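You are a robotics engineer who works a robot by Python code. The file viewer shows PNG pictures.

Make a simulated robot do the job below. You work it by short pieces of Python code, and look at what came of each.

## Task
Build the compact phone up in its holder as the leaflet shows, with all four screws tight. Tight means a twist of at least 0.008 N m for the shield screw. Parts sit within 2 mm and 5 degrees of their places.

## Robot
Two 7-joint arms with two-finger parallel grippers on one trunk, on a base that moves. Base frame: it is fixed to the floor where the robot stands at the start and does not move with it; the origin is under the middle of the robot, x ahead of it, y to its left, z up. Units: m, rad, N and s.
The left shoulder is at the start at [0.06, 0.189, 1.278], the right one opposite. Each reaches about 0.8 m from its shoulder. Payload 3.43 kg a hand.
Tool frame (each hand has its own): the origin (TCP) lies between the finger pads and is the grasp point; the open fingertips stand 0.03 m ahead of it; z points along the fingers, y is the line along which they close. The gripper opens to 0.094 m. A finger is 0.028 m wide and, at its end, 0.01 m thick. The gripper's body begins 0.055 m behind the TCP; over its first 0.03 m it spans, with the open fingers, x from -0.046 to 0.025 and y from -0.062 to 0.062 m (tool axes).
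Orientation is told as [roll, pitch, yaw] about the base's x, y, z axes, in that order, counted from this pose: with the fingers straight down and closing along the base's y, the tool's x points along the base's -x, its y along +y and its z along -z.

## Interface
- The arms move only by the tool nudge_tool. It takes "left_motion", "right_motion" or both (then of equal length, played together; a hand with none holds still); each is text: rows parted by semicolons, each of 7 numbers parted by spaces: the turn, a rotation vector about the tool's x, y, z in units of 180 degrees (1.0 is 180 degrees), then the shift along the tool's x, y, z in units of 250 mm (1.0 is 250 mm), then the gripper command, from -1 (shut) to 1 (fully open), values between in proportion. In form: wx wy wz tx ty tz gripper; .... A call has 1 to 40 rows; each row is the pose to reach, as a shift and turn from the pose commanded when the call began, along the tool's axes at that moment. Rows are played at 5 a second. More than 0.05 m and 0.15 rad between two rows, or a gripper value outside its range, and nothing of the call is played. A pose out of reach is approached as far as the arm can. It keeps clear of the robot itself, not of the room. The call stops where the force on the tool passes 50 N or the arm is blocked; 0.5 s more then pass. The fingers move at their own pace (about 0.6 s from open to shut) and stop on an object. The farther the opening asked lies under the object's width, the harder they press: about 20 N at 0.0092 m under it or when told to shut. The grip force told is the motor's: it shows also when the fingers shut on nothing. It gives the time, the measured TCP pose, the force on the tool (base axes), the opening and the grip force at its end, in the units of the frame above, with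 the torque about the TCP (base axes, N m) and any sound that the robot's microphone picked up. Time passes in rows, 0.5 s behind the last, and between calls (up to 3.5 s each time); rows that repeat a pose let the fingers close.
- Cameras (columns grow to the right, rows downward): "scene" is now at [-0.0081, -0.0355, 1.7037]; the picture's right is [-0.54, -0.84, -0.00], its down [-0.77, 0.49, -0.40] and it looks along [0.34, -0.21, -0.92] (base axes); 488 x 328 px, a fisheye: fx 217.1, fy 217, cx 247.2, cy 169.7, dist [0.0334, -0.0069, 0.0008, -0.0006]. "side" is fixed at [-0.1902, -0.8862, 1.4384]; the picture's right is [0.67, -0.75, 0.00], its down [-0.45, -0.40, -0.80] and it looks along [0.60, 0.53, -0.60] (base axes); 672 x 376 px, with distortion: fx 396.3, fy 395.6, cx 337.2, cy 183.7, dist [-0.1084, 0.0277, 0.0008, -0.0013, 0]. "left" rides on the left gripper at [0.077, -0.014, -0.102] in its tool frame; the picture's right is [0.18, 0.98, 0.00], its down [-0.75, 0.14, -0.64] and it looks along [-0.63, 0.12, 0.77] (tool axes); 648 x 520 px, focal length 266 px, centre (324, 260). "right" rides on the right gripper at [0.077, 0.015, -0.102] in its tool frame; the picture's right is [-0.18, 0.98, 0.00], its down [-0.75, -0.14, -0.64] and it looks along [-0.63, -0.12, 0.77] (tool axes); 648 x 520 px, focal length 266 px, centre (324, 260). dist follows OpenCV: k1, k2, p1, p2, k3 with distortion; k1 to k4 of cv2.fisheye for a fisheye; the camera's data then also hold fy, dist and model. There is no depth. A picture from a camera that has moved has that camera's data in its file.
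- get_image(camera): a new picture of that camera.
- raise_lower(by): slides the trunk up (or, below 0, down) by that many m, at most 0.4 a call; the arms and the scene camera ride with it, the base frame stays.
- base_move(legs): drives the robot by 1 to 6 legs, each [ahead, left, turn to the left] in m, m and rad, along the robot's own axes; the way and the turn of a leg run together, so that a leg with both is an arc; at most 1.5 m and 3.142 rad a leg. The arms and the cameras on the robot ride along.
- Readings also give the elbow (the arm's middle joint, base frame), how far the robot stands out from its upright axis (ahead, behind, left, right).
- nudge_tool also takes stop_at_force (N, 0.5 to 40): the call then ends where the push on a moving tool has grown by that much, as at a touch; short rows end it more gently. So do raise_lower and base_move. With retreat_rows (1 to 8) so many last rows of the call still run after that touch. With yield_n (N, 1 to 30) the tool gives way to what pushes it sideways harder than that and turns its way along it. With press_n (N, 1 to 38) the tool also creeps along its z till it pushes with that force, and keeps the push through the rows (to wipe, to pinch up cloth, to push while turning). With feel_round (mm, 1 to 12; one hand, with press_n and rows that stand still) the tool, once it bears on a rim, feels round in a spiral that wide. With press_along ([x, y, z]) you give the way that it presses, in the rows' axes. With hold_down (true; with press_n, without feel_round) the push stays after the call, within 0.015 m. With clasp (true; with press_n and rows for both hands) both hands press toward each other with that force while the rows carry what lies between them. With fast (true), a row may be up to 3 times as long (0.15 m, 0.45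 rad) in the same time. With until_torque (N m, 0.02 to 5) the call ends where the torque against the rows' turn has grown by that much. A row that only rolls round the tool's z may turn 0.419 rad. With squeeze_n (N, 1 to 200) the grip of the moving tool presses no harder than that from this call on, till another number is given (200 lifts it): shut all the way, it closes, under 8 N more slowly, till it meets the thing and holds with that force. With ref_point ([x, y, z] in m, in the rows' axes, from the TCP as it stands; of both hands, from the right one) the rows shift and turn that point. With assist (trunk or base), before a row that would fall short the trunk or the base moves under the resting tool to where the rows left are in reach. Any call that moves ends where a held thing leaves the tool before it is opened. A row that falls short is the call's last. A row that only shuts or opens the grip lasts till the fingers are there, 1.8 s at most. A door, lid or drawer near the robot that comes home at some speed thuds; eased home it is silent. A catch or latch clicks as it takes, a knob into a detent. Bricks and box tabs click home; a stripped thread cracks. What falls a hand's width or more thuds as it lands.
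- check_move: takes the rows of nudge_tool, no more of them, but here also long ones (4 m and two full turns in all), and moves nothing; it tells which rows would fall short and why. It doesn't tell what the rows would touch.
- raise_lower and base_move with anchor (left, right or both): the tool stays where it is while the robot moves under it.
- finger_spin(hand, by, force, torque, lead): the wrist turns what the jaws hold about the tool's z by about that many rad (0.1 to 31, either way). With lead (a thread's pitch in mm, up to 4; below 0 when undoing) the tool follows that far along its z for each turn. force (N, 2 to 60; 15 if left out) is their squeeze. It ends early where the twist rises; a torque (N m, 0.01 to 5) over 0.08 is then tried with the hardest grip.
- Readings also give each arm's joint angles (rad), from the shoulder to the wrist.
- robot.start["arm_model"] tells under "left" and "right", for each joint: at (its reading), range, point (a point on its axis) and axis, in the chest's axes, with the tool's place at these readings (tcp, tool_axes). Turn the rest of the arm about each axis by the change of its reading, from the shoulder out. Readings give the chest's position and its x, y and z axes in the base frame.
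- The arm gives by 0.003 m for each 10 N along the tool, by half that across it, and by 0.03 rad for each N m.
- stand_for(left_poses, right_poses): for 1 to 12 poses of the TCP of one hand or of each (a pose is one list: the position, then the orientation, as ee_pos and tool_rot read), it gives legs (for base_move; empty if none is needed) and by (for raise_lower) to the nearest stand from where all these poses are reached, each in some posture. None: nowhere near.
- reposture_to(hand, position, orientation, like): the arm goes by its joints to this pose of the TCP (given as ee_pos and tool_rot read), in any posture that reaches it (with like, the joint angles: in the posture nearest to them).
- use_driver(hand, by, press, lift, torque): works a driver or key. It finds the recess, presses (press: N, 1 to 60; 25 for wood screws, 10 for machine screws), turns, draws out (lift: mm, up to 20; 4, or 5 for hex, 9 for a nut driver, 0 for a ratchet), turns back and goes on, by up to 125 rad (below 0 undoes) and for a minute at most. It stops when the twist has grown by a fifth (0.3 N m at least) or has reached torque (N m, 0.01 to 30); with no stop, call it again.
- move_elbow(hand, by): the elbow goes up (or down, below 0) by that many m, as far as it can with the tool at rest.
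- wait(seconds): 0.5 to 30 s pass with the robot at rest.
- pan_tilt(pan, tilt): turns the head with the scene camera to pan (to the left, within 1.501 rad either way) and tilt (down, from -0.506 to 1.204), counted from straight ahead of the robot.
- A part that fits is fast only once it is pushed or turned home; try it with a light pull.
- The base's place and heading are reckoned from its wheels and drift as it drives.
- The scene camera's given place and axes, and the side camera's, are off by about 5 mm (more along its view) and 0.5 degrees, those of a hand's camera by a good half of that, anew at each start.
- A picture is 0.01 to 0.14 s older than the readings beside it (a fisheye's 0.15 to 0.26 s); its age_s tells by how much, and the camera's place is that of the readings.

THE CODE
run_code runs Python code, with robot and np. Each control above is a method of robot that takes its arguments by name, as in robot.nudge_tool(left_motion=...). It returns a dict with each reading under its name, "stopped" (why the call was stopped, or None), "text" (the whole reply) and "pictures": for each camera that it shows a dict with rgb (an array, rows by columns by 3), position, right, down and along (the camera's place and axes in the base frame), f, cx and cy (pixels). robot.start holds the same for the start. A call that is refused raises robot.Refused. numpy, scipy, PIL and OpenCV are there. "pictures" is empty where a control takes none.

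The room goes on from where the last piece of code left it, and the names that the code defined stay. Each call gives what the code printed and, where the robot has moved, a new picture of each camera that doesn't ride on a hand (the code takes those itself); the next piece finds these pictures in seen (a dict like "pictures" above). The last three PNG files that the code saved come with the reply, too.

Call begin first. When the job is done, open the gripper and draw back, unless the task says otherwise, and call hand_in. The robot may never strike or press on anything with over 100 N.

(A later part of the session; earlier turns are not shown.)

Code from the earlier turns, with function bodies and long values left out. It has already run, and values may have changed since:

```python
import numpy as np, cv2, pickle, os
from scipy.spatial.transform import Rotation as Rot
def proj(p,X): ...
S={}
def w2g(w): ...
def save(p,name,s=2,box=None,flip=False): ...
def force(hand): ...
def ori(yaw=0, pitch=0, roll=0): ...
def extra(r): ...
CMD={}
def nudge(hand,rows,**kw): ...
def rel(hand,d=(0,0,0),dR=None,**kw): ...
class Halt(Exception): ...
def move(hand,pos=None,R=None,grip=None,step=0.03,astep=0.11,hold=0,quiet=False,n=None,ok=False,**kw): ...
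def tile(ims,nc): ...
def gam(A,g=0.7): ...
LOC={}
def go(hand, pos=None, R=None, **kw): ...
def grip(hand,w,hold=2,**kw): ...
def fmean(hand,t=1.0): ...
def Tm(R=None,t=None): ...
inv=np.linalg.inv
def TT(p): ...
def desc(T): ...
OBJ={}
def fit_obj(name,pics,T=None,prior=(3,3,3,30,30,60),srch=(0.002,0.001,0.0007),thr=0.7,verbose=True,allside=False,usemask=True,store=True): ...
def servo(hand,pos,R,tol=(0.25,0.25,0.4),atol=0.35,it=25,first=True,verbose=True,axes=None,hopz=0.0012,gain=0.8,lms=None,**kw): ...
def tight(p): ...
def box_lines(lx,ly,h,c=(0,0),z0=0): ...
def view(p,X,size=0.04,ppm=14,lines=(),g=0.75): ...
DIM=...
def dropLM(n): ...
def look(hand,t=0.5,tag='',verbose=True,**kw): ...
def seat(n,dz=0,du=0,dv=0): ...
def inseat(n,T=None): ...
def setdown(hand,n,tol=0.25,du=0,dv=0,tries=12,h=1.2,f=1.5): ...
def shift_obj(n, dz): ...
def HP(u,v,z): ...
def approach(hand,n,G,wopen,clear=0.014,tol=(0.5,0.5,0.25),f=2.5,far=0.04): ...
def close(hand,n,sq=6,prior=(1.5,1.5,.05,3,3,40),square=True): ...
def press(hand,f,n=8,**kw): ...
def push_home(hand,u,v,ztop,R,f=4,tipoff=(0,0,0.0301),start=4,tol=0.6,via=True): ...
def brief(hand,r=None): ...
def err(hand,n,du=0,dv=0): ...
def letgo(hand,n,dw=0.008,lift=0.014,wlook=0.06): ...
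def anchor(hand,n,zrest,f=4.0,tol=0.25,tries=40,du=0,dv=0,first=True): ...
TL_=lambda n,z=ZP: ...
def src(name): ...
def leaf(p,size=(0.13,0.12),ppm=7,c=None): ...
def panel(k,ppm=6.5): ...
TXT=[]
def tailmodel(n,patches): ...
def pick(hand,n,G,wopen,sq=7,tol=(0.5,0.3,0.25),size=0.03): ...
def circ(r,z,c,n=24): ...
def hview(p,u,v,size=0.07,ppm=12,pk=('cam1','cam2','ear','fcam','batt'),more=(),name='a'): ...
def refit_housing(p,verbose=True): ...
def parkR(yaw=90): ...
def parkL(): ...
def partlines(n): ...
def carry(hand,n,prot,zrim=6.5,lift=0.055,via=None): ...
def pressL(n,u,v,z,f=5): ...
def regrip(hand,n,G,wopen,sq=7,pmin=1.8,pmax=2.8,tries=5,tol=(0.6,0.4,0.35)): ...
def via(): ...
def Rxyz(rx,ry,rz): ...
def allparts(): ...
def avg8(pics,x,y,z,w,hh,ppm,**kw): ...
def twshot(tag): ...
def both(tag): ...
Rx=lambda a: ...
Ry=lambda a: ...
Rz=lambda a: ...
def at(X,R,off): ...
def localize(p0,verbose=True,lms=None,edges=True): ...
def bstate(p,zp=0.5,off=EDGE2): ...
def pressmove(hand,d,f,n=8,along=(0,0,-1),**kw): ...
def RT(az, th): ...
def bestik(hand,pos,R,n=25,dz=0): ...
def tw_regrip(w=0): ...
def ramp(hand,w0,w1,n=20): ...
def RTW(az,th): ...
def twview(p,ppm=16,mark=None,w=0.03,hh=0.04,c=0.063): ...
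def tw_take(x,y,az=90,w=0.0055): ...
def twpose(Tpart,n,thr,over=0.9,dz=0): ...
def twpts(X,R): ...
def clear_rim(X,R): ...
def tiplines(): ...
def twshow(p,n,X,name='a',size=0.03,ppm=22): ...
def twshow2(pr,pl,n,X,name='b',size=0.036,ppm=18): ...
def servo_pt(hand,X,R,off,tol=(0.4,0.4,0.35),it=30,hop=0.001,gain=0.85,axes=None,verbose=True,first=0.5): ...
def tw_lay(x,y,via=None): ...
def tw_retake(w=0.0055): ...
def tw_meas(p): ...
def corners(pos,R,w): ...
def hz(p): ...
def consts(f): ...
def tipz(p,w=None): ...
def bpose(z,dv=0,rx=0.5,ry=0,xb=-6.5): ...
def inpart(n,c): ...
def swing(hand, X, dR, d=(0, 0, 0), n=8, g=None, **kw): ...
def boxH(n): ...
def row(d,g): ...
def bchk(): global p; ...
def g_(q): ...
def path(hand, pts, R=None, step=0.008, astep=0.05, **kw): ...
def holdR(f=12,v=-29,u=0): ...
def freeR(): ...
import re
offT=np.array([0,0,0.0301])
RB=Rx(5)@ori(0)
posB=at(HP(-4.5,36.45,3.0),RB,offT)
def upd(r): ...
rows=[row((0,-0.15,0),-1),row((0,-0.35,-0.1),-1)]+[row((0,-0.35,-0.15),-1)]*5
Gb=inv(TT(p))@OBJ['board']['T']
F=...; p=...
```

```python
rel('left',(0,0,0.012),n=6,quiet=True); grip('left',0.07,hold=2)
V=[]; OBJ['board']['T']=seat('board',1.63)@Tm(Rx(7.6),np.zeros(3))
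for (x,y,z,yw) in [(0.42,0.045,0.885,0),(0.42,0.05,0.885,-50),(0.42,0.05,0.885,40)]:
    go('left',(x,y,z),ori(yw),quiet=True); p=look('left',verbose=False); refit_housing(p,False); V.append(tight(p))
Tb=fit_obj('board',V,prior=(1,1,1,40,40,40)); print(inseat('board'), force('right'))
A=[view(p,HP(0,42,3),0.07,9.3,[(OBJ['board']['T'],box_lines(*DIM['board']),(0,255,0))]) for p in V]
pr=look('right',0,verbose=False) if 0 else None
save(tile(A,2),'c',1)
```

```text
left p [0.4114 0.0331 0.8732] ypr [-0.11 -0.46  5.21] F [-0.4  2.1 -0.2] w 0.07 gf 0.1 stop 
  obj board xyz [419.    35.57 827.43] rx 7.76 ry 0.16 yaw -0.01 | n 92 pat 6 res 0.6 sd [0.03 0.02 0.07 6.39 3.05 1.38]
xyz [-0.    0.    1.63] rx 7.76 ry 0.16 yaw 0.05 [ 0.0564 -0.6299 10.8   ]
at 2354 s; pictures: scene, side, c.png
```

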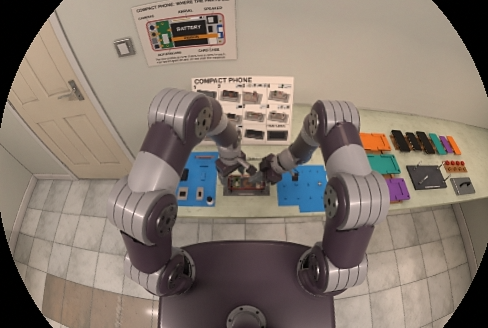

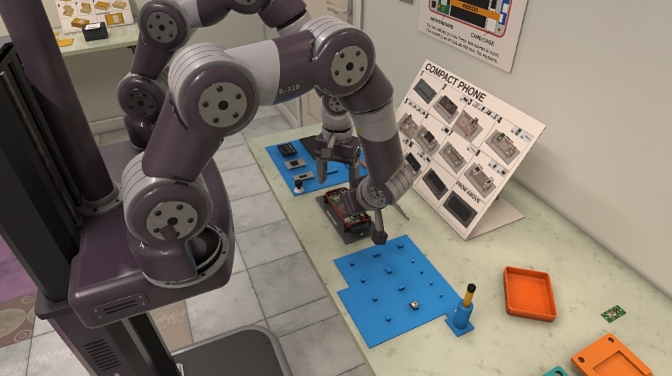

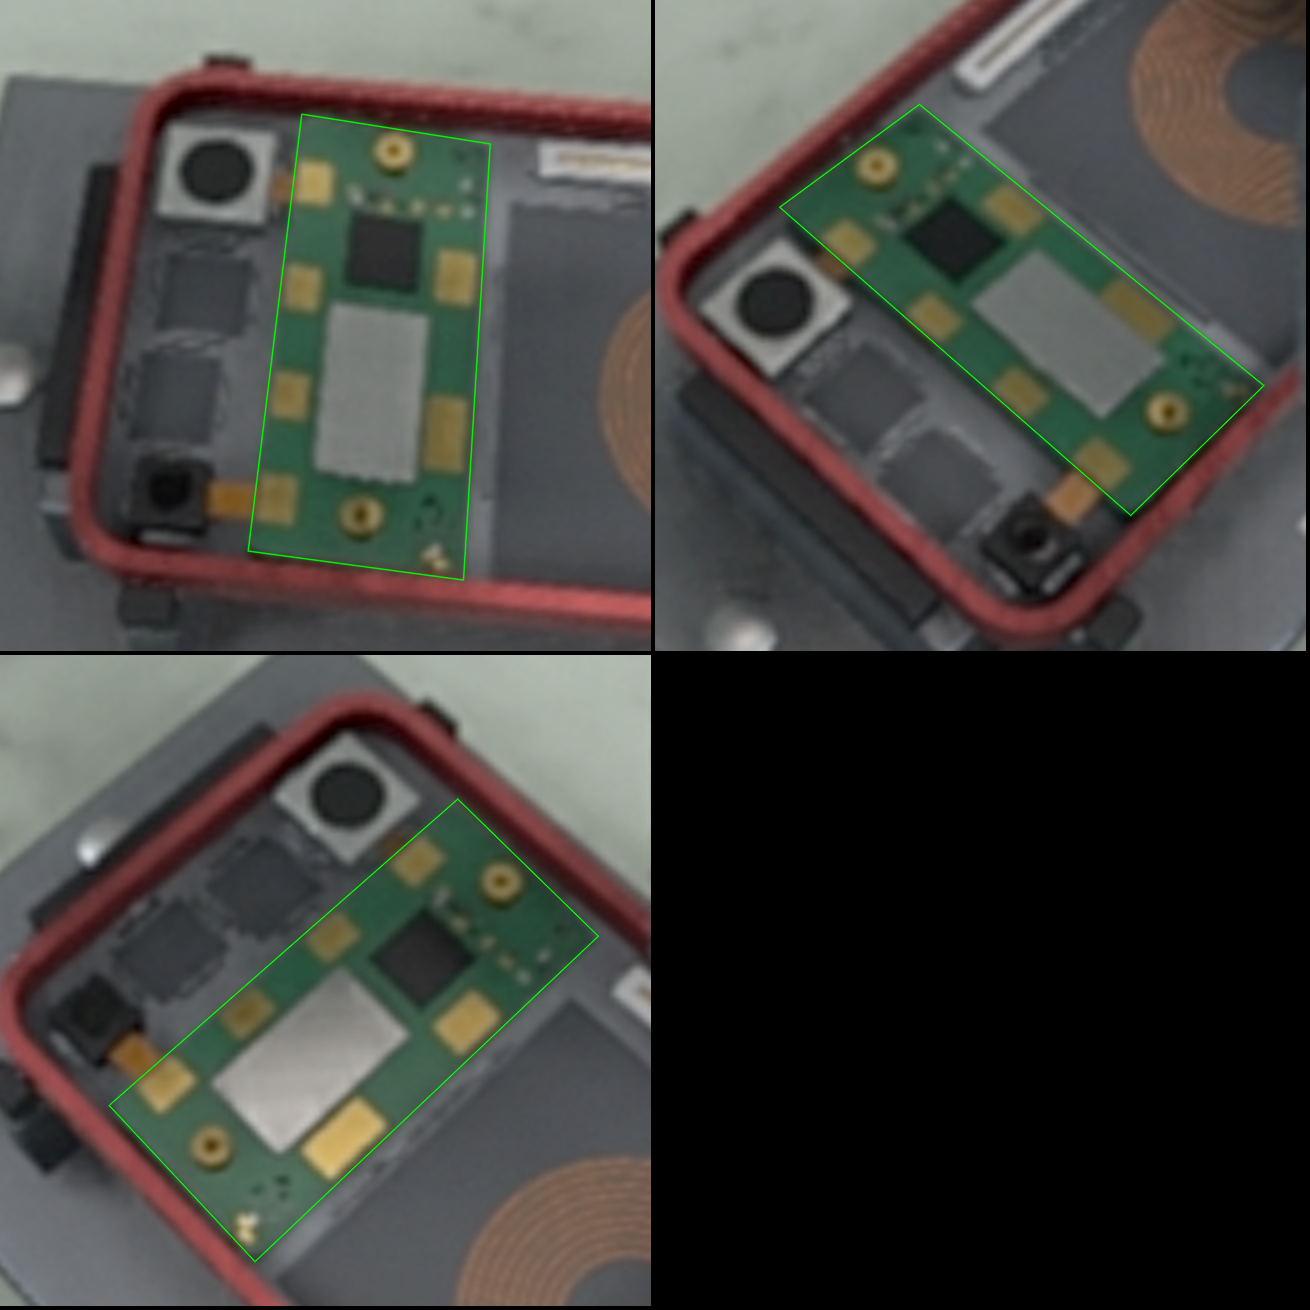

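```python
ks=sorted(LOC)[-8:]; print([(k,LOC[k]['w'],round(LOC[k]['time'],1)) for k in ks])
A=[]
for k in ks[1:5]:
    q=LOC[k]; A.append(view(q,HP(-18,36.5,3),0.032,20))
save(tile(A,2),'c',1)
ws=[(t,re.search(r'left_gripper_width: ([\d.]+)',s).group(1),re.search(r'left_gripper_force: ([\d.]+)',s).group(1),re.search(r'right_gripper_width: ([\d.]+)',s).group(1),re.search(r'right_gripper_force: ([\d.]+)',s).group(1)) for t,s in TXT if 'left_gripper_width' in s]
last=None
for w in ws:
    key=(round(float(w[1]),3),round(float(w[3]),3))
    if key!=last and ((float(w[2])>1.5 and float(w[1])>0.002) or (float(w[4])>1.5 and float(w[3])>0.002)): print(w)
    last=key
```

```text
[(1500, 0.0135, 2332.8), (1501, 0.0135, 2335.7), (1502, 0.0098, 2339.3), (1503, 0.0098, 2341.6), (1504, 0.0, 2343.6), (1505, 0.0703, 2347.4), (1506, 0.0703, 2349.9), (1507, 0.0703, 2353.8)]
(1304.3, '0.0525', '5.6', '0.0939', '0.1')
(1328.5, '0.0526', '5.8', '0.0939', '0.1')
(1343.8, '0.0524', '5.5', '0.0939', '0.0')
(1347.0, '0.0526', '6.3', '0.0939', '0.1')
(1399.9, '0.0755', '0.1', '0.0069', '7.6')
(1483.9, '0.0497', '0.1', '0.0099', '9.4')
(1564.9, '0.0601', '0.1', '0.0095', '11.9')
(1570.4, '0.0601', '0.0', '0.0094', '11.7')
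(1575.1, '0.0601', '0.1', '0.0093', '11.9')
(1670.9, '0.0596', '0.0', '0.0118', '7.0')
(1734.8, '0.0586', '5.6', '0.0499', '0.1')
(1838.2, '0.0198', '0.2', '0.0041', '1.7')
(1846.2, '0.0198', '0.0', '0.0022', '3.1')
(2021.3, '0.0201', '0.1', '0.0032', '1.8')
(2099.1, '0.0035', '6.4', '0.0936', '0.1')
(2150.0, '0.0038', '6.4', '0.0936', '0.0')
(2193.2, '0.0586', '7.2', '0.0936', '0.1')
(2197.4, '0.0513', '5.1', '0.0936', '0.0')
(2197.9, '0.0499', '5.7', '0.0936', '0.0')
(2201.7, '0.0441', '6.5', '0.0936', '0.1')
(2205.8, '0.0511', '3.8', '0.0936', '0.1')
(2208.9, '0.0547', '3.7', '0.0936', '0.0')
(2215.9, '0.0544', '2.5', '0.0936', '0.0')
(2254.2, '0.0588', '4.1', '0.0936', '0.1')
(2338.8, '0.0098', '8.8', '0.0005', '15.8')
at 2354 s; pictures: c.png
```

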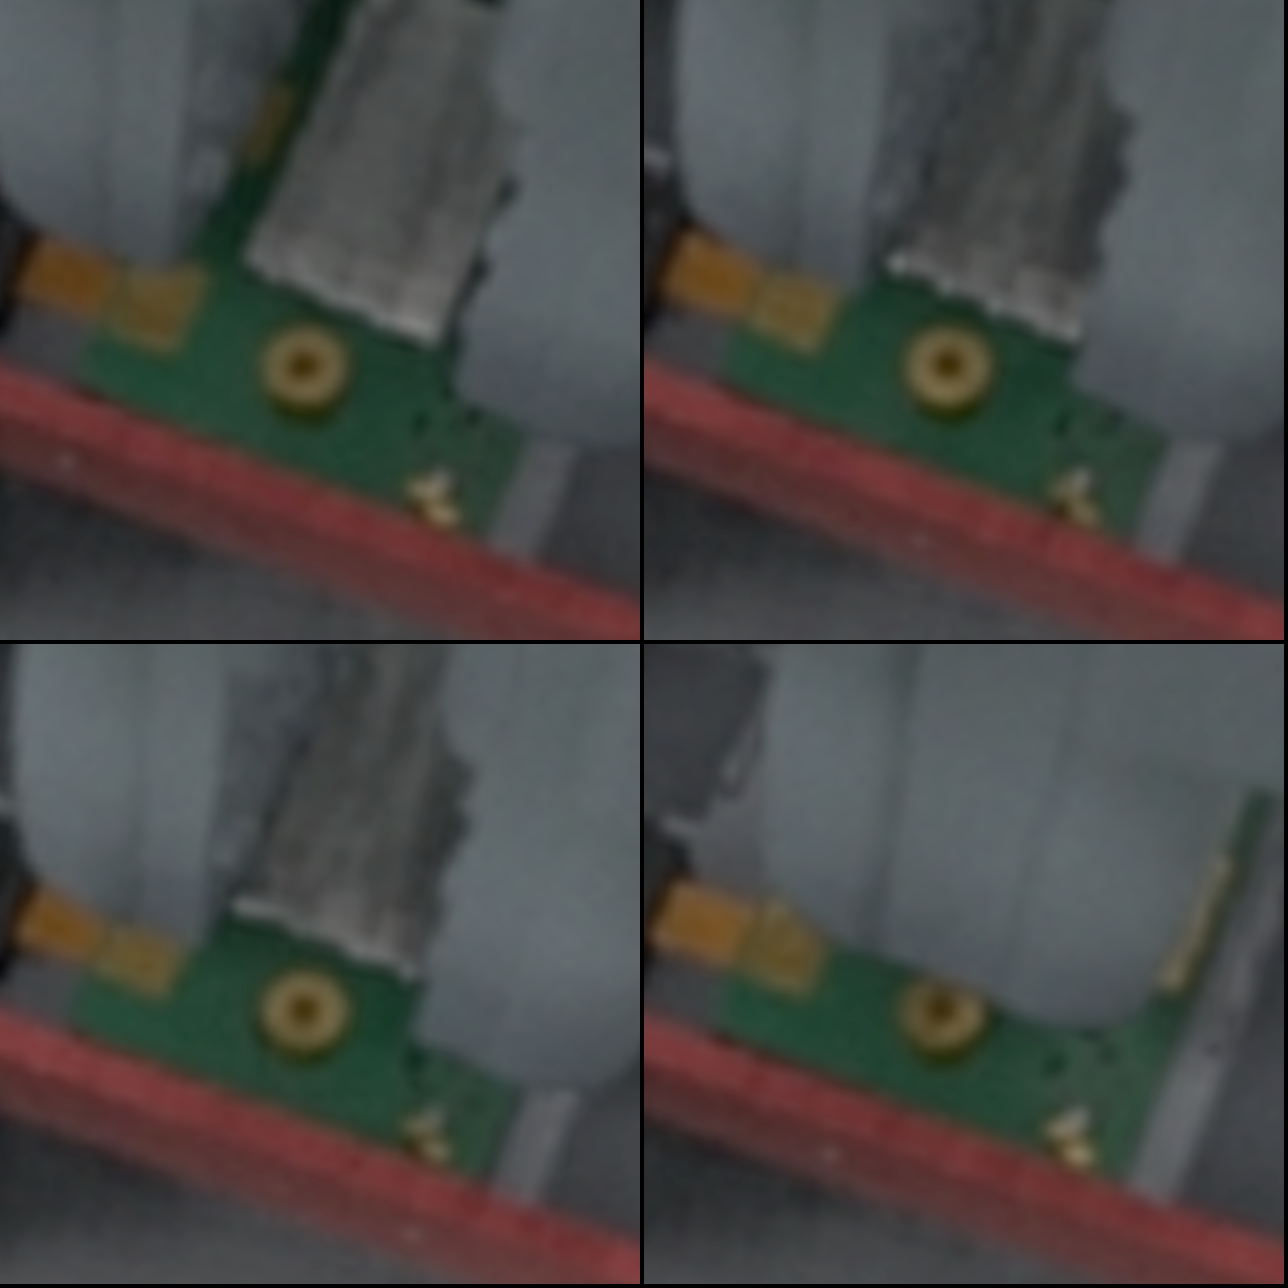

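```python
posB=at(HP(-4.3,36.45,3.0),RB,offT)
go('left',posB+[0,0,0.012],RB,grip=w2g(0.0145),step=0.01,quiet=True)
for k in range(2):
    p=servo('left',posB+[0,0,0.010],RB,tol=(0.7,0.7,0.7),atol=0.5,verbose=False); a=p['tcpv']; t0=S['time']
    c,Rc=CMD['left']; g=w2g(0.0085)
    rows=[row((0,0,0),g)]*4+[row((0,0,z),g) for z in (1.5,3,5,7)]
    r=nudge('left',rows,yield_n=1); print(S['time']-t0,S['left_gripper_width'])
    p=look('left',verbose=False); print(np.round((p['tcpv'][0]-a[0])*1e3,2),np.round(np.degrees(Rot.from_matrix(p['tcpv'][1]@a[1].T).as_rotvec()),2),S['left_gripper_width'],force('right'))
    grip('left',0.0145)
```

```text
2.100000000000364 0.0098
[-0.02 -0.06  5.71] [ 0.08 -0.28  0.07] 0.0098 [-0.0824 -1.5631 10.3   ]
left p [0.4144 0.0327 0.8752] ypr [0.17 0.23 5.21] F [ 0.3  0.3 -0.1] w 0.0141 gf 0.0 stop 
1.900000000000091 0.0079
[0.41 0.02 7.24] [-0.3   0.06 -0.1 ] 0.0079 [-0.1787 -0.8415 11.5   ]
left p [0.4142 0.0333 0.8764] ypr [-0.   -0.    4.93] F [-0.6 -0.7 -0.1] w 0.0147 gf 0.1 stop
at 2373 s; pictures: scene, side
```

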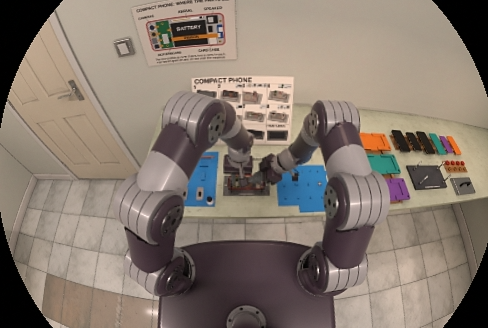

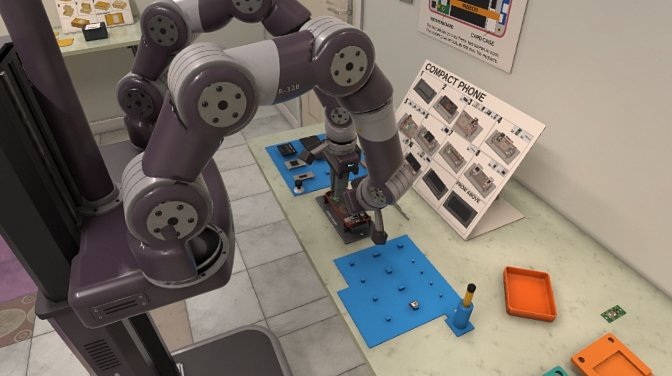

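```python
RB=Rx(5.3)@ori(0)
def board_down():
    global p
    posB=at(HP(-4.0,36.45,3.0),RB,offT)
    p=servo('left',posB+[0,0,0.003],RB,tol=(0.6,0.35,0.6),atol=0.4,verbose=False); refit_housing(p,False)
    posB=at(HP(-4.0,36.45,3.0),RB,offT)
    r=move('left',posB+[0,0,-0.0005],CMD['left'][1],n=6,stop_at_force=1.2,ok=True,quiet=True)
    for k in range(15):
        F=fmean('left',0.5); p=look('left',0,verbose=False); refit_housing(p,False)
        e=(inv(OBJ['housing']['T'])@TT(p)@np.r_[offT,1])[:3]*1e3-[-4.0,36.45,3.0]
        print(k,np.round(e,2),np.round(F,2))
        if abs(e[1])<0.17 and abs(e[0])<1 and e[2]<0.1 and F[2]<2 and np.abs(F[:2]).max()<0.8: return True
        if np.abs(F).max()>5: raise Halt('force')
        d=np.r_[-e[0]*0.5,-e[1]*0.8,np.clip(-e[2]*0.8-0.1+F[2]*0.2,-0.6,0.6)]
        rel('left',d*1e-3,quiet=True)
    return False
ok=board_down()
if ok:
    a=p['tcpv']; c,Rc=CMD['left']
    rows=[row((0,0,0),-1)]*6+[row((0,0,z),-1) for z in (1.2,2.6,4.2,6,7.5)]
    r=nudge('left',rows,yield_n=1,squeeze_n=3); brief('left')
    p=look('left',verbose=False); print(np.round((p['tcpv'][0]-a[0])*1e3,2),S['left_gripper_width'],force('right'),fmean('left',0.5))
    save(p,'c',4,box=(160,110,500,300))
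```

```text
left p [0.4157 0.0327 0.8588] ypr [-0.17 -0.    5.33] F [ 0.4 -0.9  2. ] w 0.0148 gf 0.2 stop stopped in row 6 (left hand): the force on the tool changed 
0 [ 0.8   0.09 -0.39] [ 0.2  -1.69  1.09]
1 [0.15 0.83 0.09] [-0.06  0.09  0.3 ]
2 [-0.43  0.17  0.16] [0.2  0.15 0.44]
3 [-0.32  0.14  0.27] [-0.29 -0.38 -0.15]
4 [ 0.37 -0.2  -0.31] [-0.39  0.33  0.72]
5 [-0.02  0.32  0.19] [-0.31  0.37 -0.2 ]
6 [ 0.5   0.02 -0.27] [-0.23  0.62  0.01]
  >> stopped in row 10 (left hand): the held thing left the tool; the commanded pose is now the measured one
left p [0.4158 0.031  0.8604] ypr [-0.06 -0.11  5.56] F [0.3 0.  0. ] w 0.0001 gf 0.0 stop stopped in row 10 (left hand): the held thing left the tool;
[ 0.1  -0.76  2.74] 0.0001 [ 0.3831 -0.3785 10.8   ] [0.2078 0.3742 0.18  ]
at 2388 s; pictures: scene, side, c.png
```

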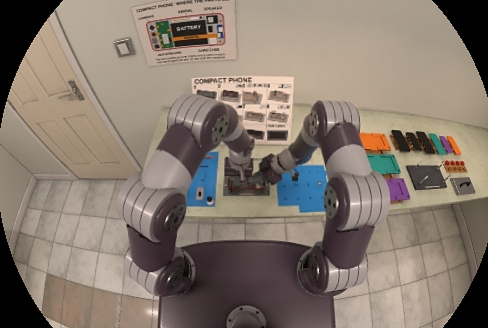

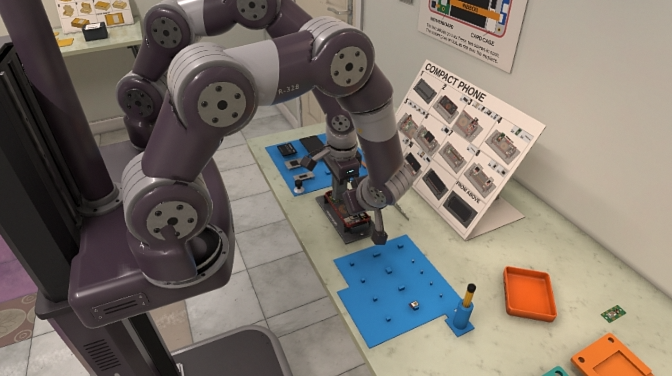

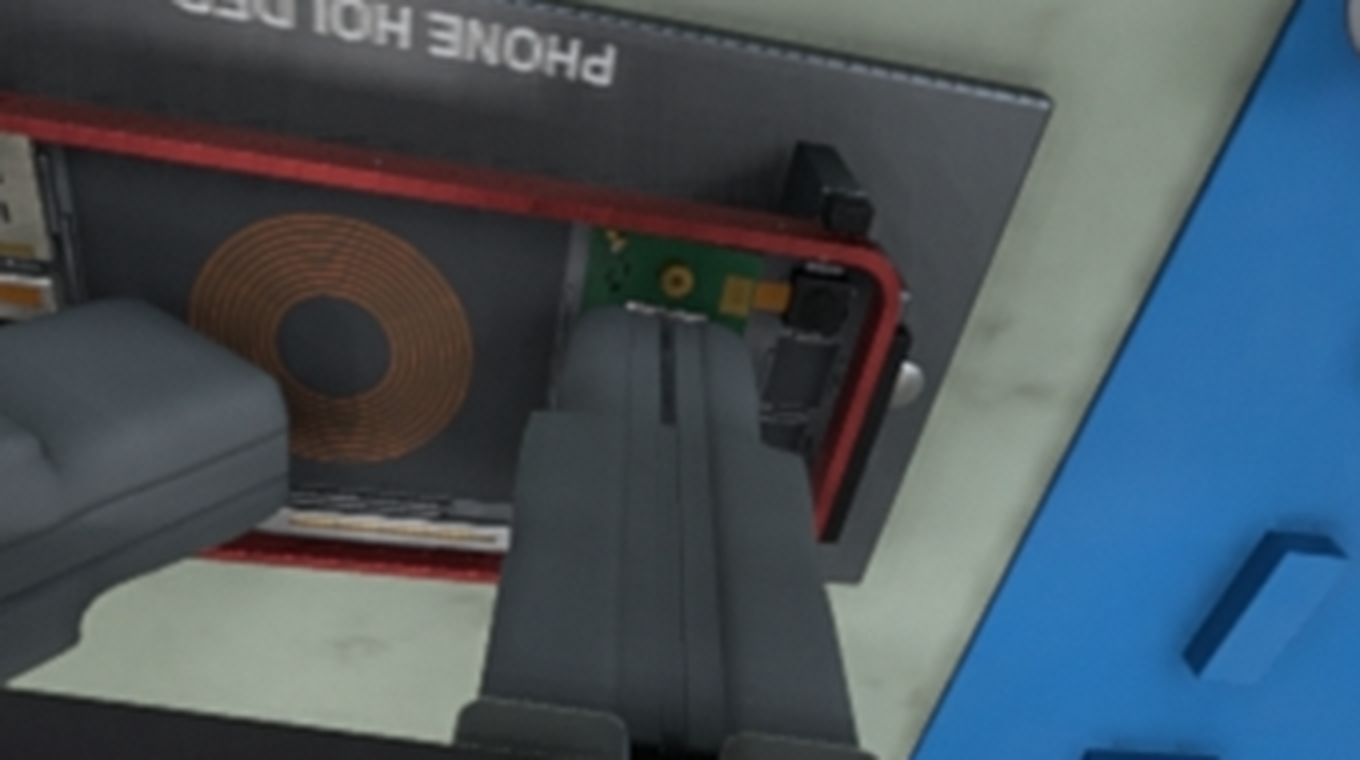

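```python
rel('left',(0,0,0.004),n=3,quiet=True); grip('left',0.0145)
ok=board_down()
def rep_(tag):
    global p
    F0=force('left').copy(); F=fmean('left',0.5); p=look('left',0,verbose=False); refit_housing(p,False)
    e=(inv(OBJ['housing']['T'])@TT(p)@np.r_[offT,1])[:3]*1e3-[-4.0,36.45,3.0]
    print(tag,'e',np.round(e,2),'F0',np.round(F0,1),'F',np.round(F,2),'w',S['left_gripper_width'],'gf',S['left_gripper_force'],'H',np.round(OBJ['housing']['T'][:2,3]*1e3,2),'id',p['id'],'tq',S['left_wrist_torque'])
if ok:
    grip('left',0,hold=5,squeeze_n=3); rep_('closed')
    for d in [(0.7,0,0),(0.5,0,0),(-1.0,0,0),(0,0,0.6),(0,0,0.5)]:
        r=rel('left',np.array(d)*1e-3,quiet=True,ok=True); rep_(str(d))
        if r['stopped'] or S['left_gripper_width']<0.009 or np.abs(force('left')).max()>6: break
    save(p,'c',4,box=(160,110,500,300))
```

```text
left p [0.415  0.0309 0.8636] ypr [-0.06 -0.11  5.56] F [ 0.4 -0.2 -0.3] w 0.0141 gf 0.0 stop 
left p [0.4156 0.0342 0.8574] ypr [-0.06 -0.11  5.56] F [ 0.8 -1.   0.2] w 0.0141 gf 0.0 stop stopped in row 6 (left hand): the force on the tool changed 
0 [-0.24  0.22 -0.04] [ 0.18  0.17 -0.29]
1 [-0.12 -0.57 -0.28] [ 0.14 -0.02  0.5 ]
2 [-0.25 -0.52 -0.19] [-0.16 -0.18  0.35]
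3 [-0.73  0.04  0.3 ] [0.12 0.2  0.21]
4 [-0.08  0.65  0.64] [-0.13 -0.2   0.14]
5 [-0.25 -0.33 -0.47] [-0.26  1.35  2.32]
6 [ 0.44  0.18 -0.12] [-0.02 -0.04  0.4 ]
7 [ 0.42  0.22 -0.15] [-0.78  0.02  0.24]
8 [ 0.52 -0.57 -0.11] [0.13 0.1  0.41]
9 [ 0.11 -0.23 -0.37] [-0.27 -0.73  1.38]
10 [-0.47 -0.35  0.21] [-0.24 -0.12  0.27]
11 [0.16 0.17 0.74] [ 0.22 -0.12  0.04]
12 [-0.22 -0.21  0.13] [ 0.33 -0.17  0.32]
13 [-0.02  0.68  0.18] [0.17 0.08 0.74]
14 [0.22 0.76 0.12] [0.25 0.18 0.19]
at 2409 s; pictures: scene, side
```

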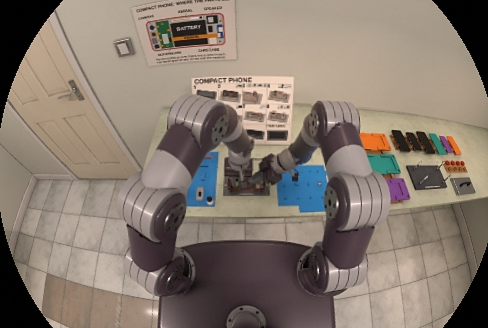

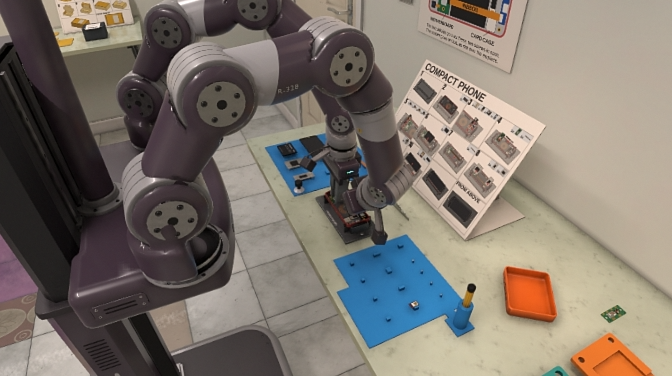

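```python
def board_seat(f=3.0,tv=0.35,n=15):
    global p
    for k in range(n):
        F=fmean('left',0.5); p=look('left',0,verbose=False); refit_housing(p,False)
        e=(inv(OBJ['housing']['T'])@TT(p)@np.r_[offT,1])[:3]*1e3-[-4.0,36.45,3.0]
        print(k,np.round(e,2),np.round(F,2))
        if abs(e[1])<tv and abs(e[0])<1 and F[2]>f*0.5 and np.abs(F[:2]).max()<1.3: return True
        if np.abs(F).max()>8: raise Halt('force')
        d=np.r_[-e[0]*0.5+F[0]*0.1,-e[1]*0.8+F[1]*0.1,np.clip(-(e[2]+0.35)*0.8*(F[2]<1)+(F[2]-f)*0.25,-1.3,1)]
        rel('left',d*1e-3,quiet=True)
    return False
if board_seat():
    c,Rc=CMD['left']; Fz=force('left')[2]
    nudge('left',[row((0,0,np.clip((Fz-3)*0.25,-.5,.5)),-1)]*6,squeeze_n=3); rep_('closed')
    save(p,'c',4,box=(160,110,500,300))
```

```text
0 [ 0.01  0.39 -0.29] [0.22 0.3  0.63]
1 [ 0.54 -0.    0.1 ] [ 0.03 -0.28  0.15]
2 [ 0.32 -0.16 -0.54] [ 0.76 -0.91  1.26]
3 [ 0.3  -0.17 -0.67] [1.19 1.35 3.72]
4 [ 0.23 -0.   -0.55] [ 1.25 -1.44  2.14]
5 [ 0.21 -0.15 -0.55] [1.42 0.45 4.37]
6 [ 0.22 -0.17 -0.62] [1.17 0.61 4.33]
closed e [-0.22 -0.23 -0.4 ] F0 [1.5 1.3 1.7] F [1.57 1.52 1.22] w 0.0101 gf 4.2 H [418.67  -0.94] id 1553 tq [0.0, -0.02, 0.0]
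at 2418 s; pictures: scene, side, c.png
```

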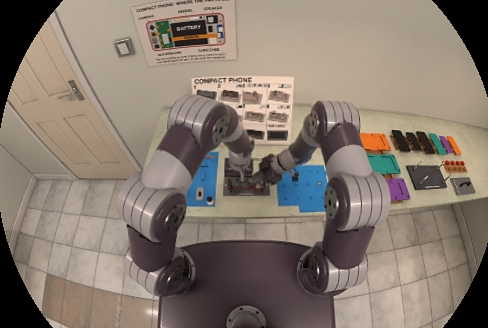

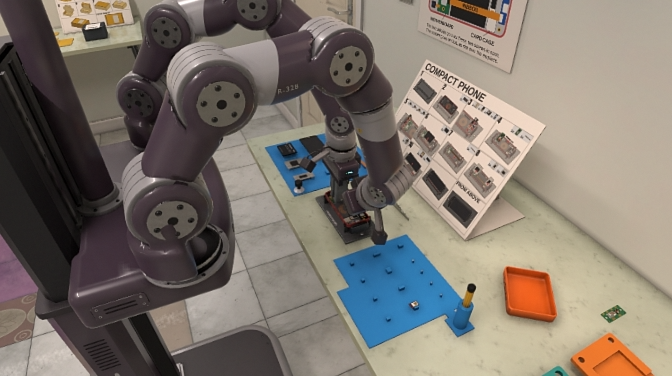

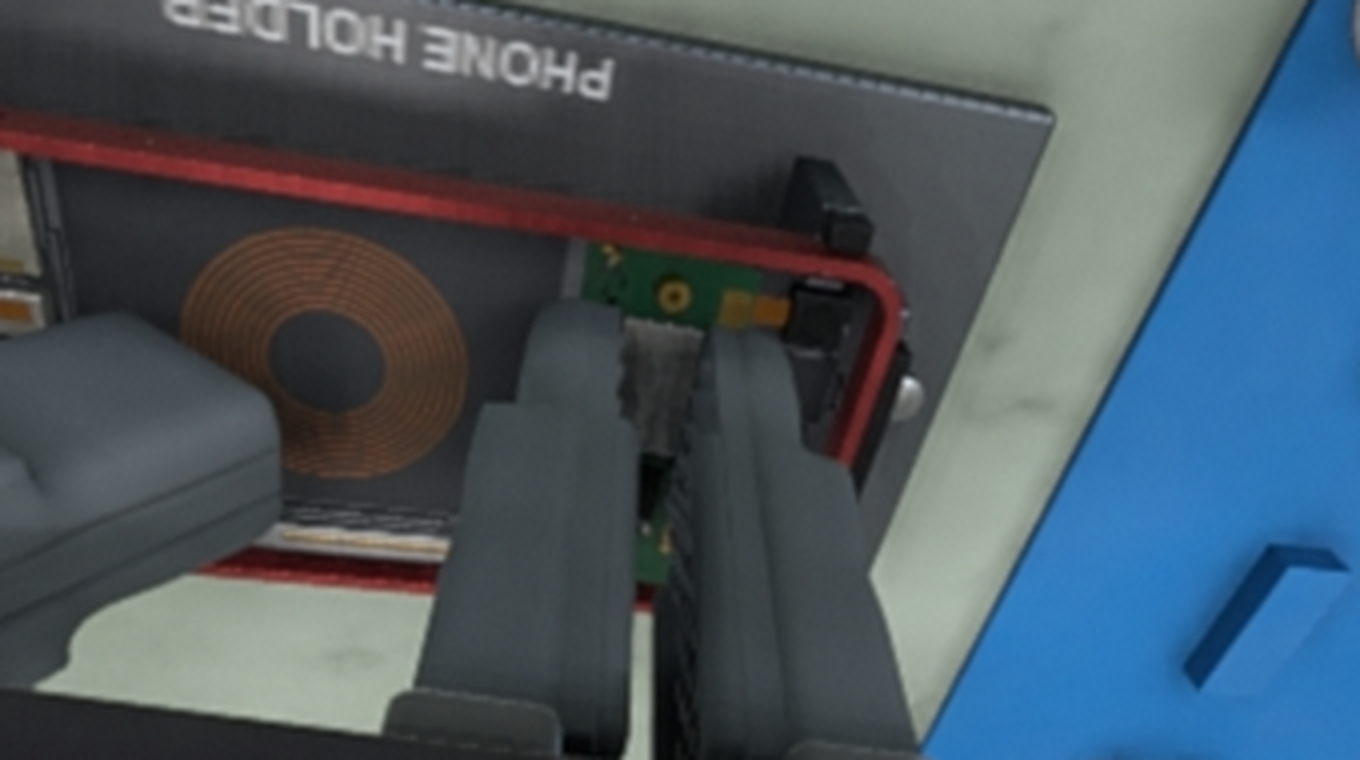

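```python
def bfit(p):
    T=fit_obj('board',tight(p),TT(p)@Gb,prior=(1,.5,1,30,30,20),verbose=False,store=False)
    return 'none' if T is None else inseat('board',T)+' n%d'%OBJ['board']['n']
Gb=inv(TT(p))@seat('board',1.63)@Tm(Rx(6),np.zeros(3)); id0=p['id']
print(bfit(p))
for k in range(2):
    F=np.array([1.57,1.52,1.22]) if k==0 else fmean('left',0.5)
    d=np.r_[F[:2]*0.15,0.5]
    r=rel('left',d*1e-3,quiet=True,ok=True); rep_(str(np.round(d,2))); print('    ',bfit(p))
    if r['stopped'] or S['left_gripper_width']<0.009 or np.abs(force('left')).max()>6: break
save(tile([view(LOC[k],HP(-18,36.5,3),0.032,20) for k in range(id0,p['id']+1)],2),'c',1)
```

```text
xyz [-0.16 -0.12  1.71] rx 6.18 ry -0.23 yaw 0.17 n5
[0.24 0.23 0.5 ] e [-0.22 -0.23 -0.4 ] F0 [1.  2.1 1.4] F [1.36 1.16 2.  ] w 0.0101 gf 4.6 H [418.66  -0.94] id 1554 tq [0.01, -0.05, 0.03]
     xyz [-0.18 -0.11  1.76] rx 6.17 ry -0.26 yaw 0.18 n5
[0.19 0.25 0.5 ] e [-0.72  0.31  0.01] F0 [0.2 0.4 0.2] F [ 0.16 -0.45 -0.38] w 0.0101 gf 4.7 H [418.6   -0.93] id 1555 tq [0.01, -0.02, 0.02]
     xyz [-0.04  0.44  1.8 ] rx 5.43 ry -0.06 yaw 0.31 n5
at 2420 s; pictures: scene, side, c.png
```

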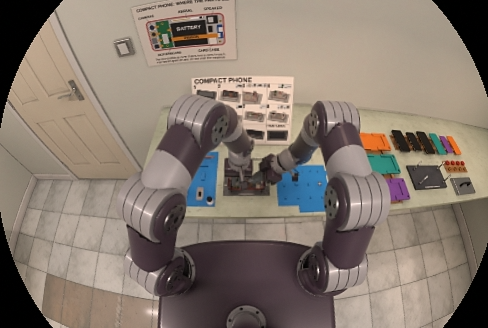

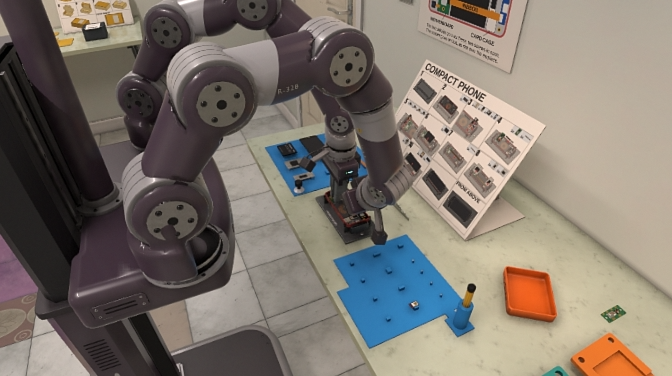

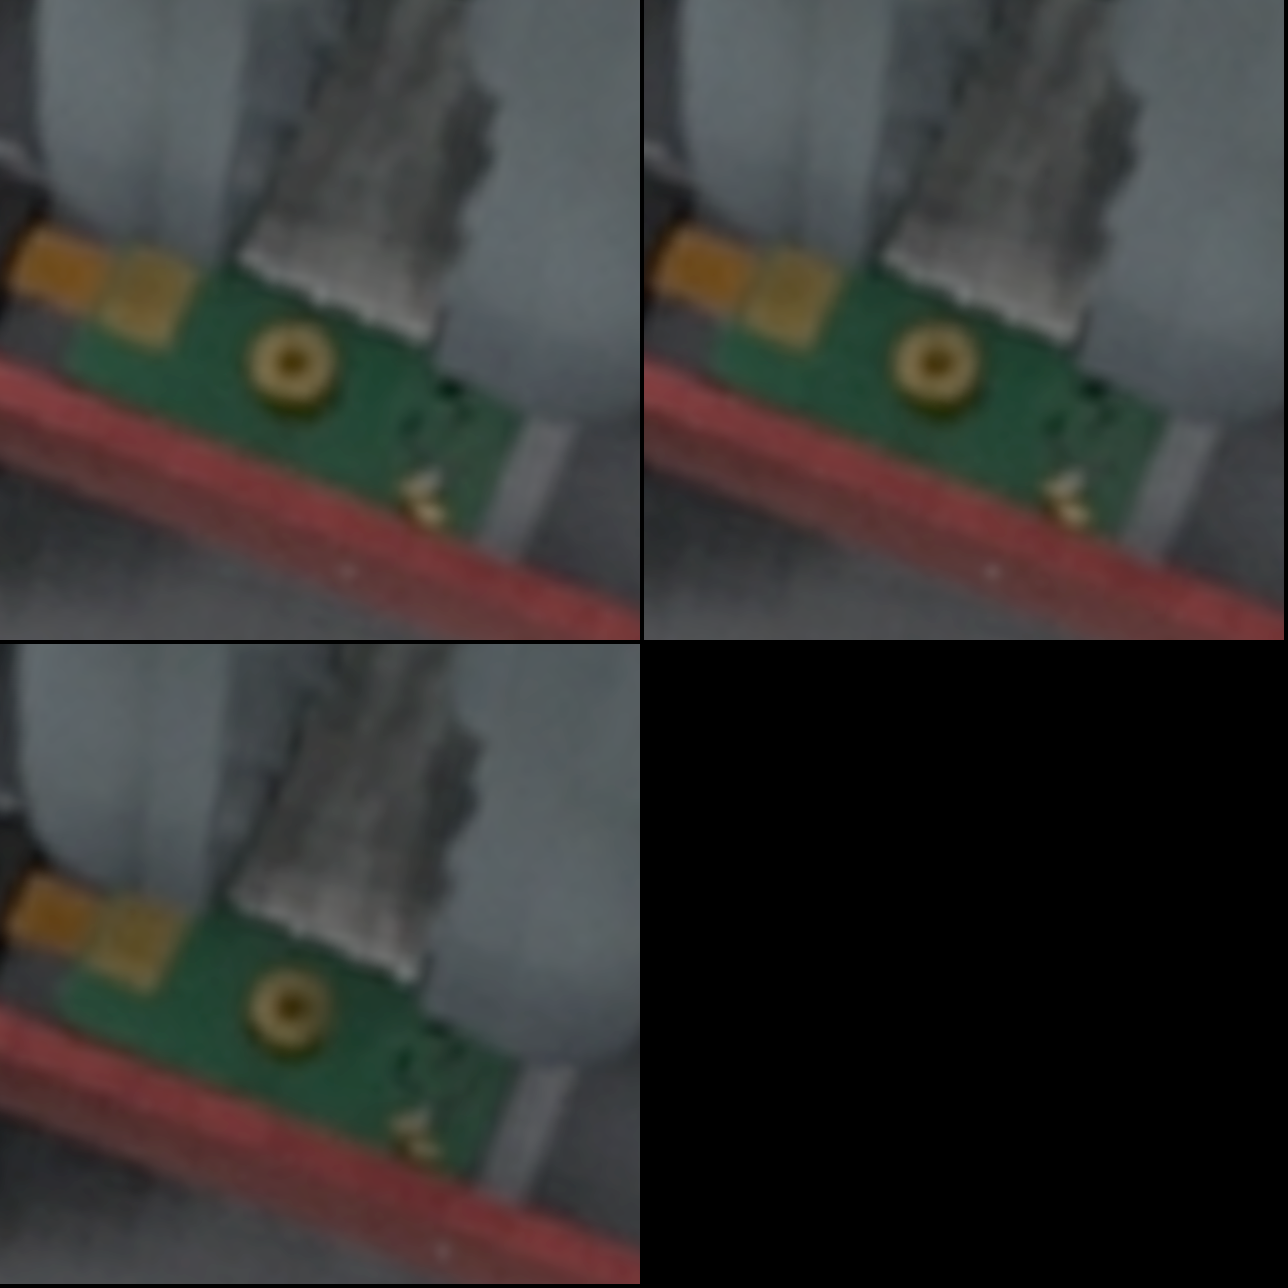

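```python
id0=p['id']
def eB(): return (inv(OBJ['housing']['T'])@TT(p)@np.r_[offT,1])[:3]*1e3-[-4.0,36.45,3.0]
for k in range(3):
    e=eB(); F=fmean('left',0.5)
    d=np.r_[(-0.3-e[0])*0.8+F[0]*0.15,(0.0-e[1])*0.8+F[1]*0.15,0.6]
    r=rel('left',d*1e-3,quiet=True,ok=True); rep_(str(np.round(d,2))); print('    ',bfit(p))
    if r['stopped'] or S['left_gripper_width']<0.009 or np.abs(force('left')).max()>4: break
save(tile([view(LOC[k],HP(-18,36.5,3),0.032,20) for k in range(id0,p['id']+1)],2),'c',1)
```

```text
[ 0.39 -0.3   0.6 ] e [-0.11 -0.21  0.31] F0 [-0.6  0.6  0. ] F [-0.04  0.31 -0.24] w 0.0101 gf 4.3 H [418.65  -0.93] id 1556 tq [0.02, -0.01, 0.01]
     xyz [ 0.04 -0.06  1.88] rx 5.65 ry -0.03 yaw 0.29 n5
[-0.15  0.15  0.6 ] e [-0.35  0.31  0.68] F0 [ 0.1  0.3 -0.8] F [ 0.32 -0.64  0.18] w 0.0101 gf 4.4 H [418.65  -0.96] id 1557 tq [-0.05, -0.01, -0.02]
     xyz [-0.12  0.55  2.24] rx 4.77 ry -0.42 yaw 0.70 n5
[ 0.08 -0.35  0.6 ] e [ 0.02 -0.4   1.12] F0 [-0.3  1.5 -0.2] F [-0.09  1.88  0.03] w 0.0101 gf 4.6 H [418.7   -0.91] id 1558 tq [0.09, -0.04, 0.01]
     xyz [-0.23 -0.52  3.14] rx 7.51 ry -0.26 yaw -0.61 n5
at 2424 s; pictures: scene, side, c.png
```

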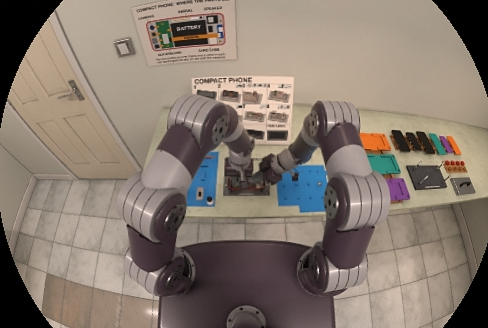

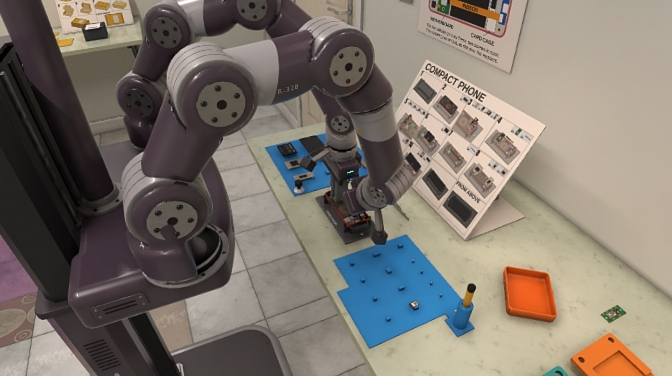

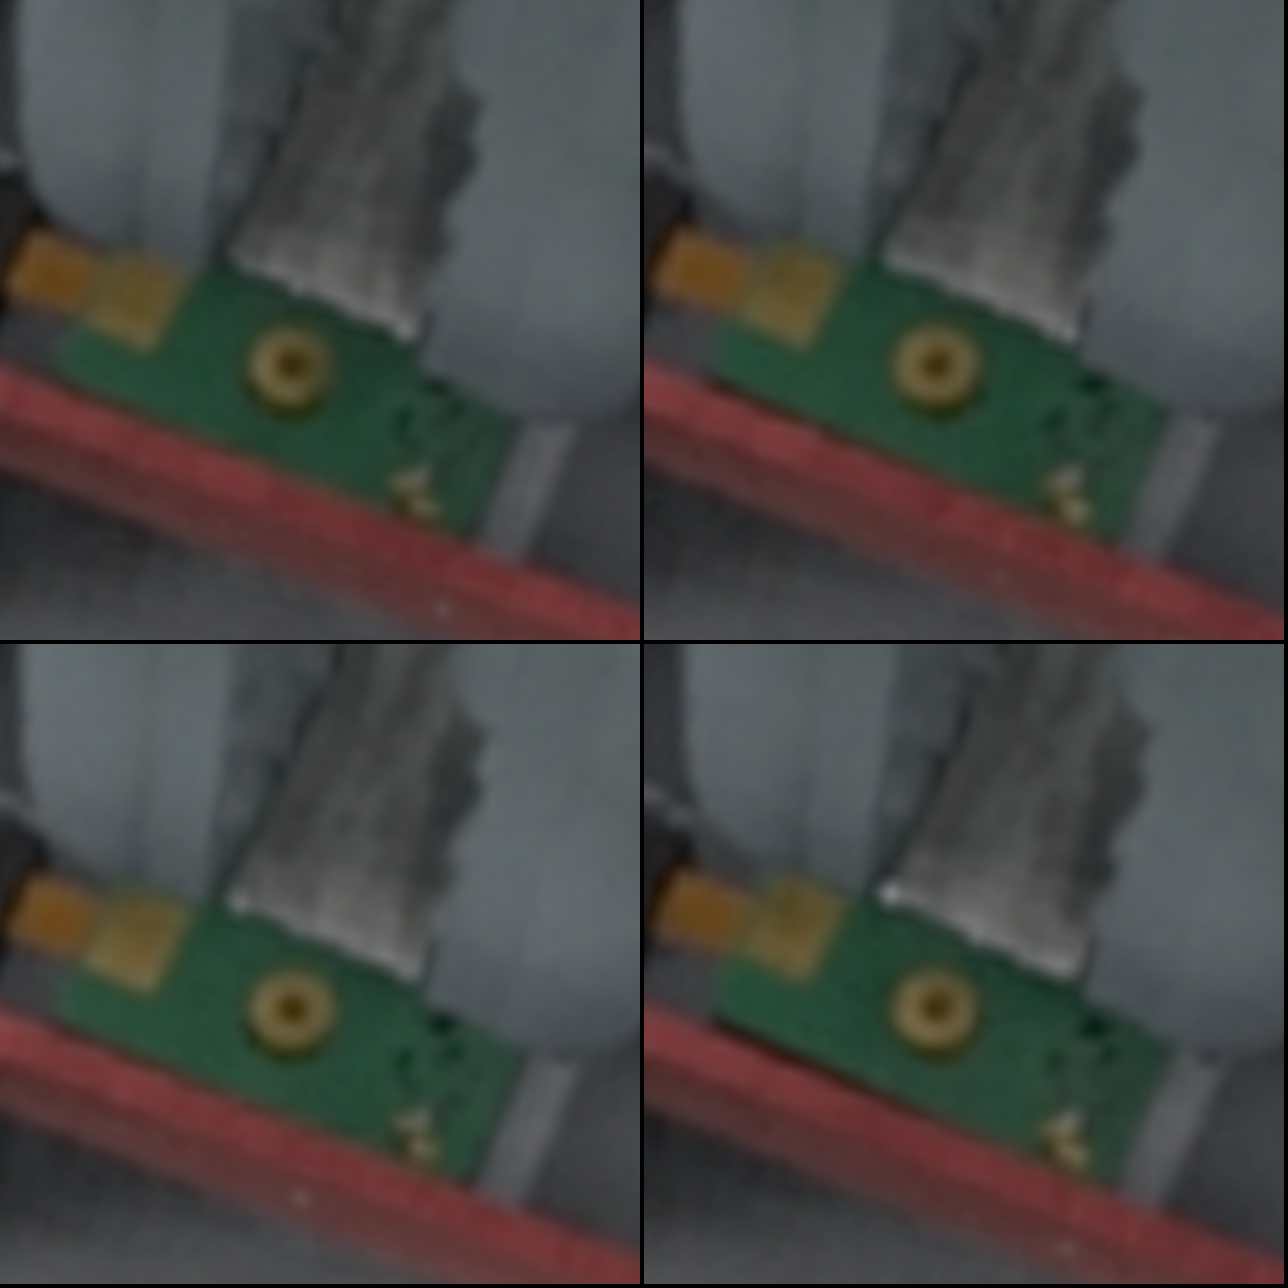

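```python
ims=[]
for k in range(1553,1559):
    q=LOC[k]; a=q['rgb'][::1]
    X=TT(LOC[1553])@Gb@np.r_[-0.02,0,0.001,1]; uv=proj(LOC[1553],X[:3])
    c=a[int(uv[1])-24:int(uv[1])+20,int(uv[0])-32:int(uv[0])+32]
    M=cv2.resize(gam(c,0.6),None,fx=9,fy=9,interpolation=cv2.INTER_CUBIC).copy()
    for y in range(0,396,45): cv2.line(M,(0,y),(576,y),(255,255,0),1)
    ims.append(M)
save(tile(ims,2),'c',1)
ref=g_(LOC[1553])
for nm,pt in [('pad',(-20.2,8.6,0.85)),('comps',(-24,-8,1.0)),('dark',(-19.5,-7,1)),('chip',(6,0,1.9))]:
    X=TT(LOC[1553])@Gb@np.r_[np.array(pt)/1e3,1]; uv=(proj(LOC[1553],X[:3])+0.5)*4; x,y=int(uv[0]),int(uv[1]); out=[]
    for k in range(1554,1559):
        res=cv2.matchTemplate(g_(LOC[k])[y-34:y+34,x-34:x+34],ref[y-16:y+16,x-16:x+16],cv2.TM_CCOEFF_NORMED); _,mx,_,l=cv2.minMaxLoc(res); out.append(((l[0]-18)/4,(l[1]-18)/4,round(mx,2)))
    X2=TT(LOC[1553])@Gb@np.r_[np.array(pt)/1e3+[0,0,-0.001],1]; X3=TT(LOC[1553])@Gb@np.r_[np.array(pt)/1e3+[0.001,0,0],1]
    print(nm,out,'per -1z',np.round(proj(LOC[1553],X2[:3])-proj(LOC[1553],X[:3]),2),'per +1u',np.round(proj(LOC[1553],X3[:3])-proj(LOC[1553],X[:3]),2))
```

```text
pad [(0.0, 0.0, 0.98), (-0.25, 0.25, 0.93), (-0.25, -0.25, 0.93), (-0.5, -0.75, 0.89), (-0.25, 0.0, 0.94)] per -1z [-0.09 -0.83] per +1u [-0.46  1.8 ]
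comps [(0.0, 0.0, 1.0), (-0.25, 1.25, 0.94), (0.0, 0.0, 0.97), (-0.25, 0.0, 0.96), (0.25, -1.0, 0.96)] per -1z [ 0.08 -0.79] per +1u [-0.33  1.92]
dark [(0.0, 0.0, 0.99), (0.0, 0.25, 0.87), (0.0, -0.25, 0.96), (0.0, 0.0, 0.95), (0.0, -0.5, 0.82)] per -1z [ 0.08 -0.82] per +1u [-0.33  1.84]
chip [(0.0, 0.0, 1.0), (0.0, 0.75, 1.0), (0.0, -0.25, 1.0), (0.0, 0.0, 1.0), (0.0, -0.5, 1.0)] per -1z [ 0.04 -0.96] per +1u [-0.31  1.45]
at 2424 s; pictures: c.png
```

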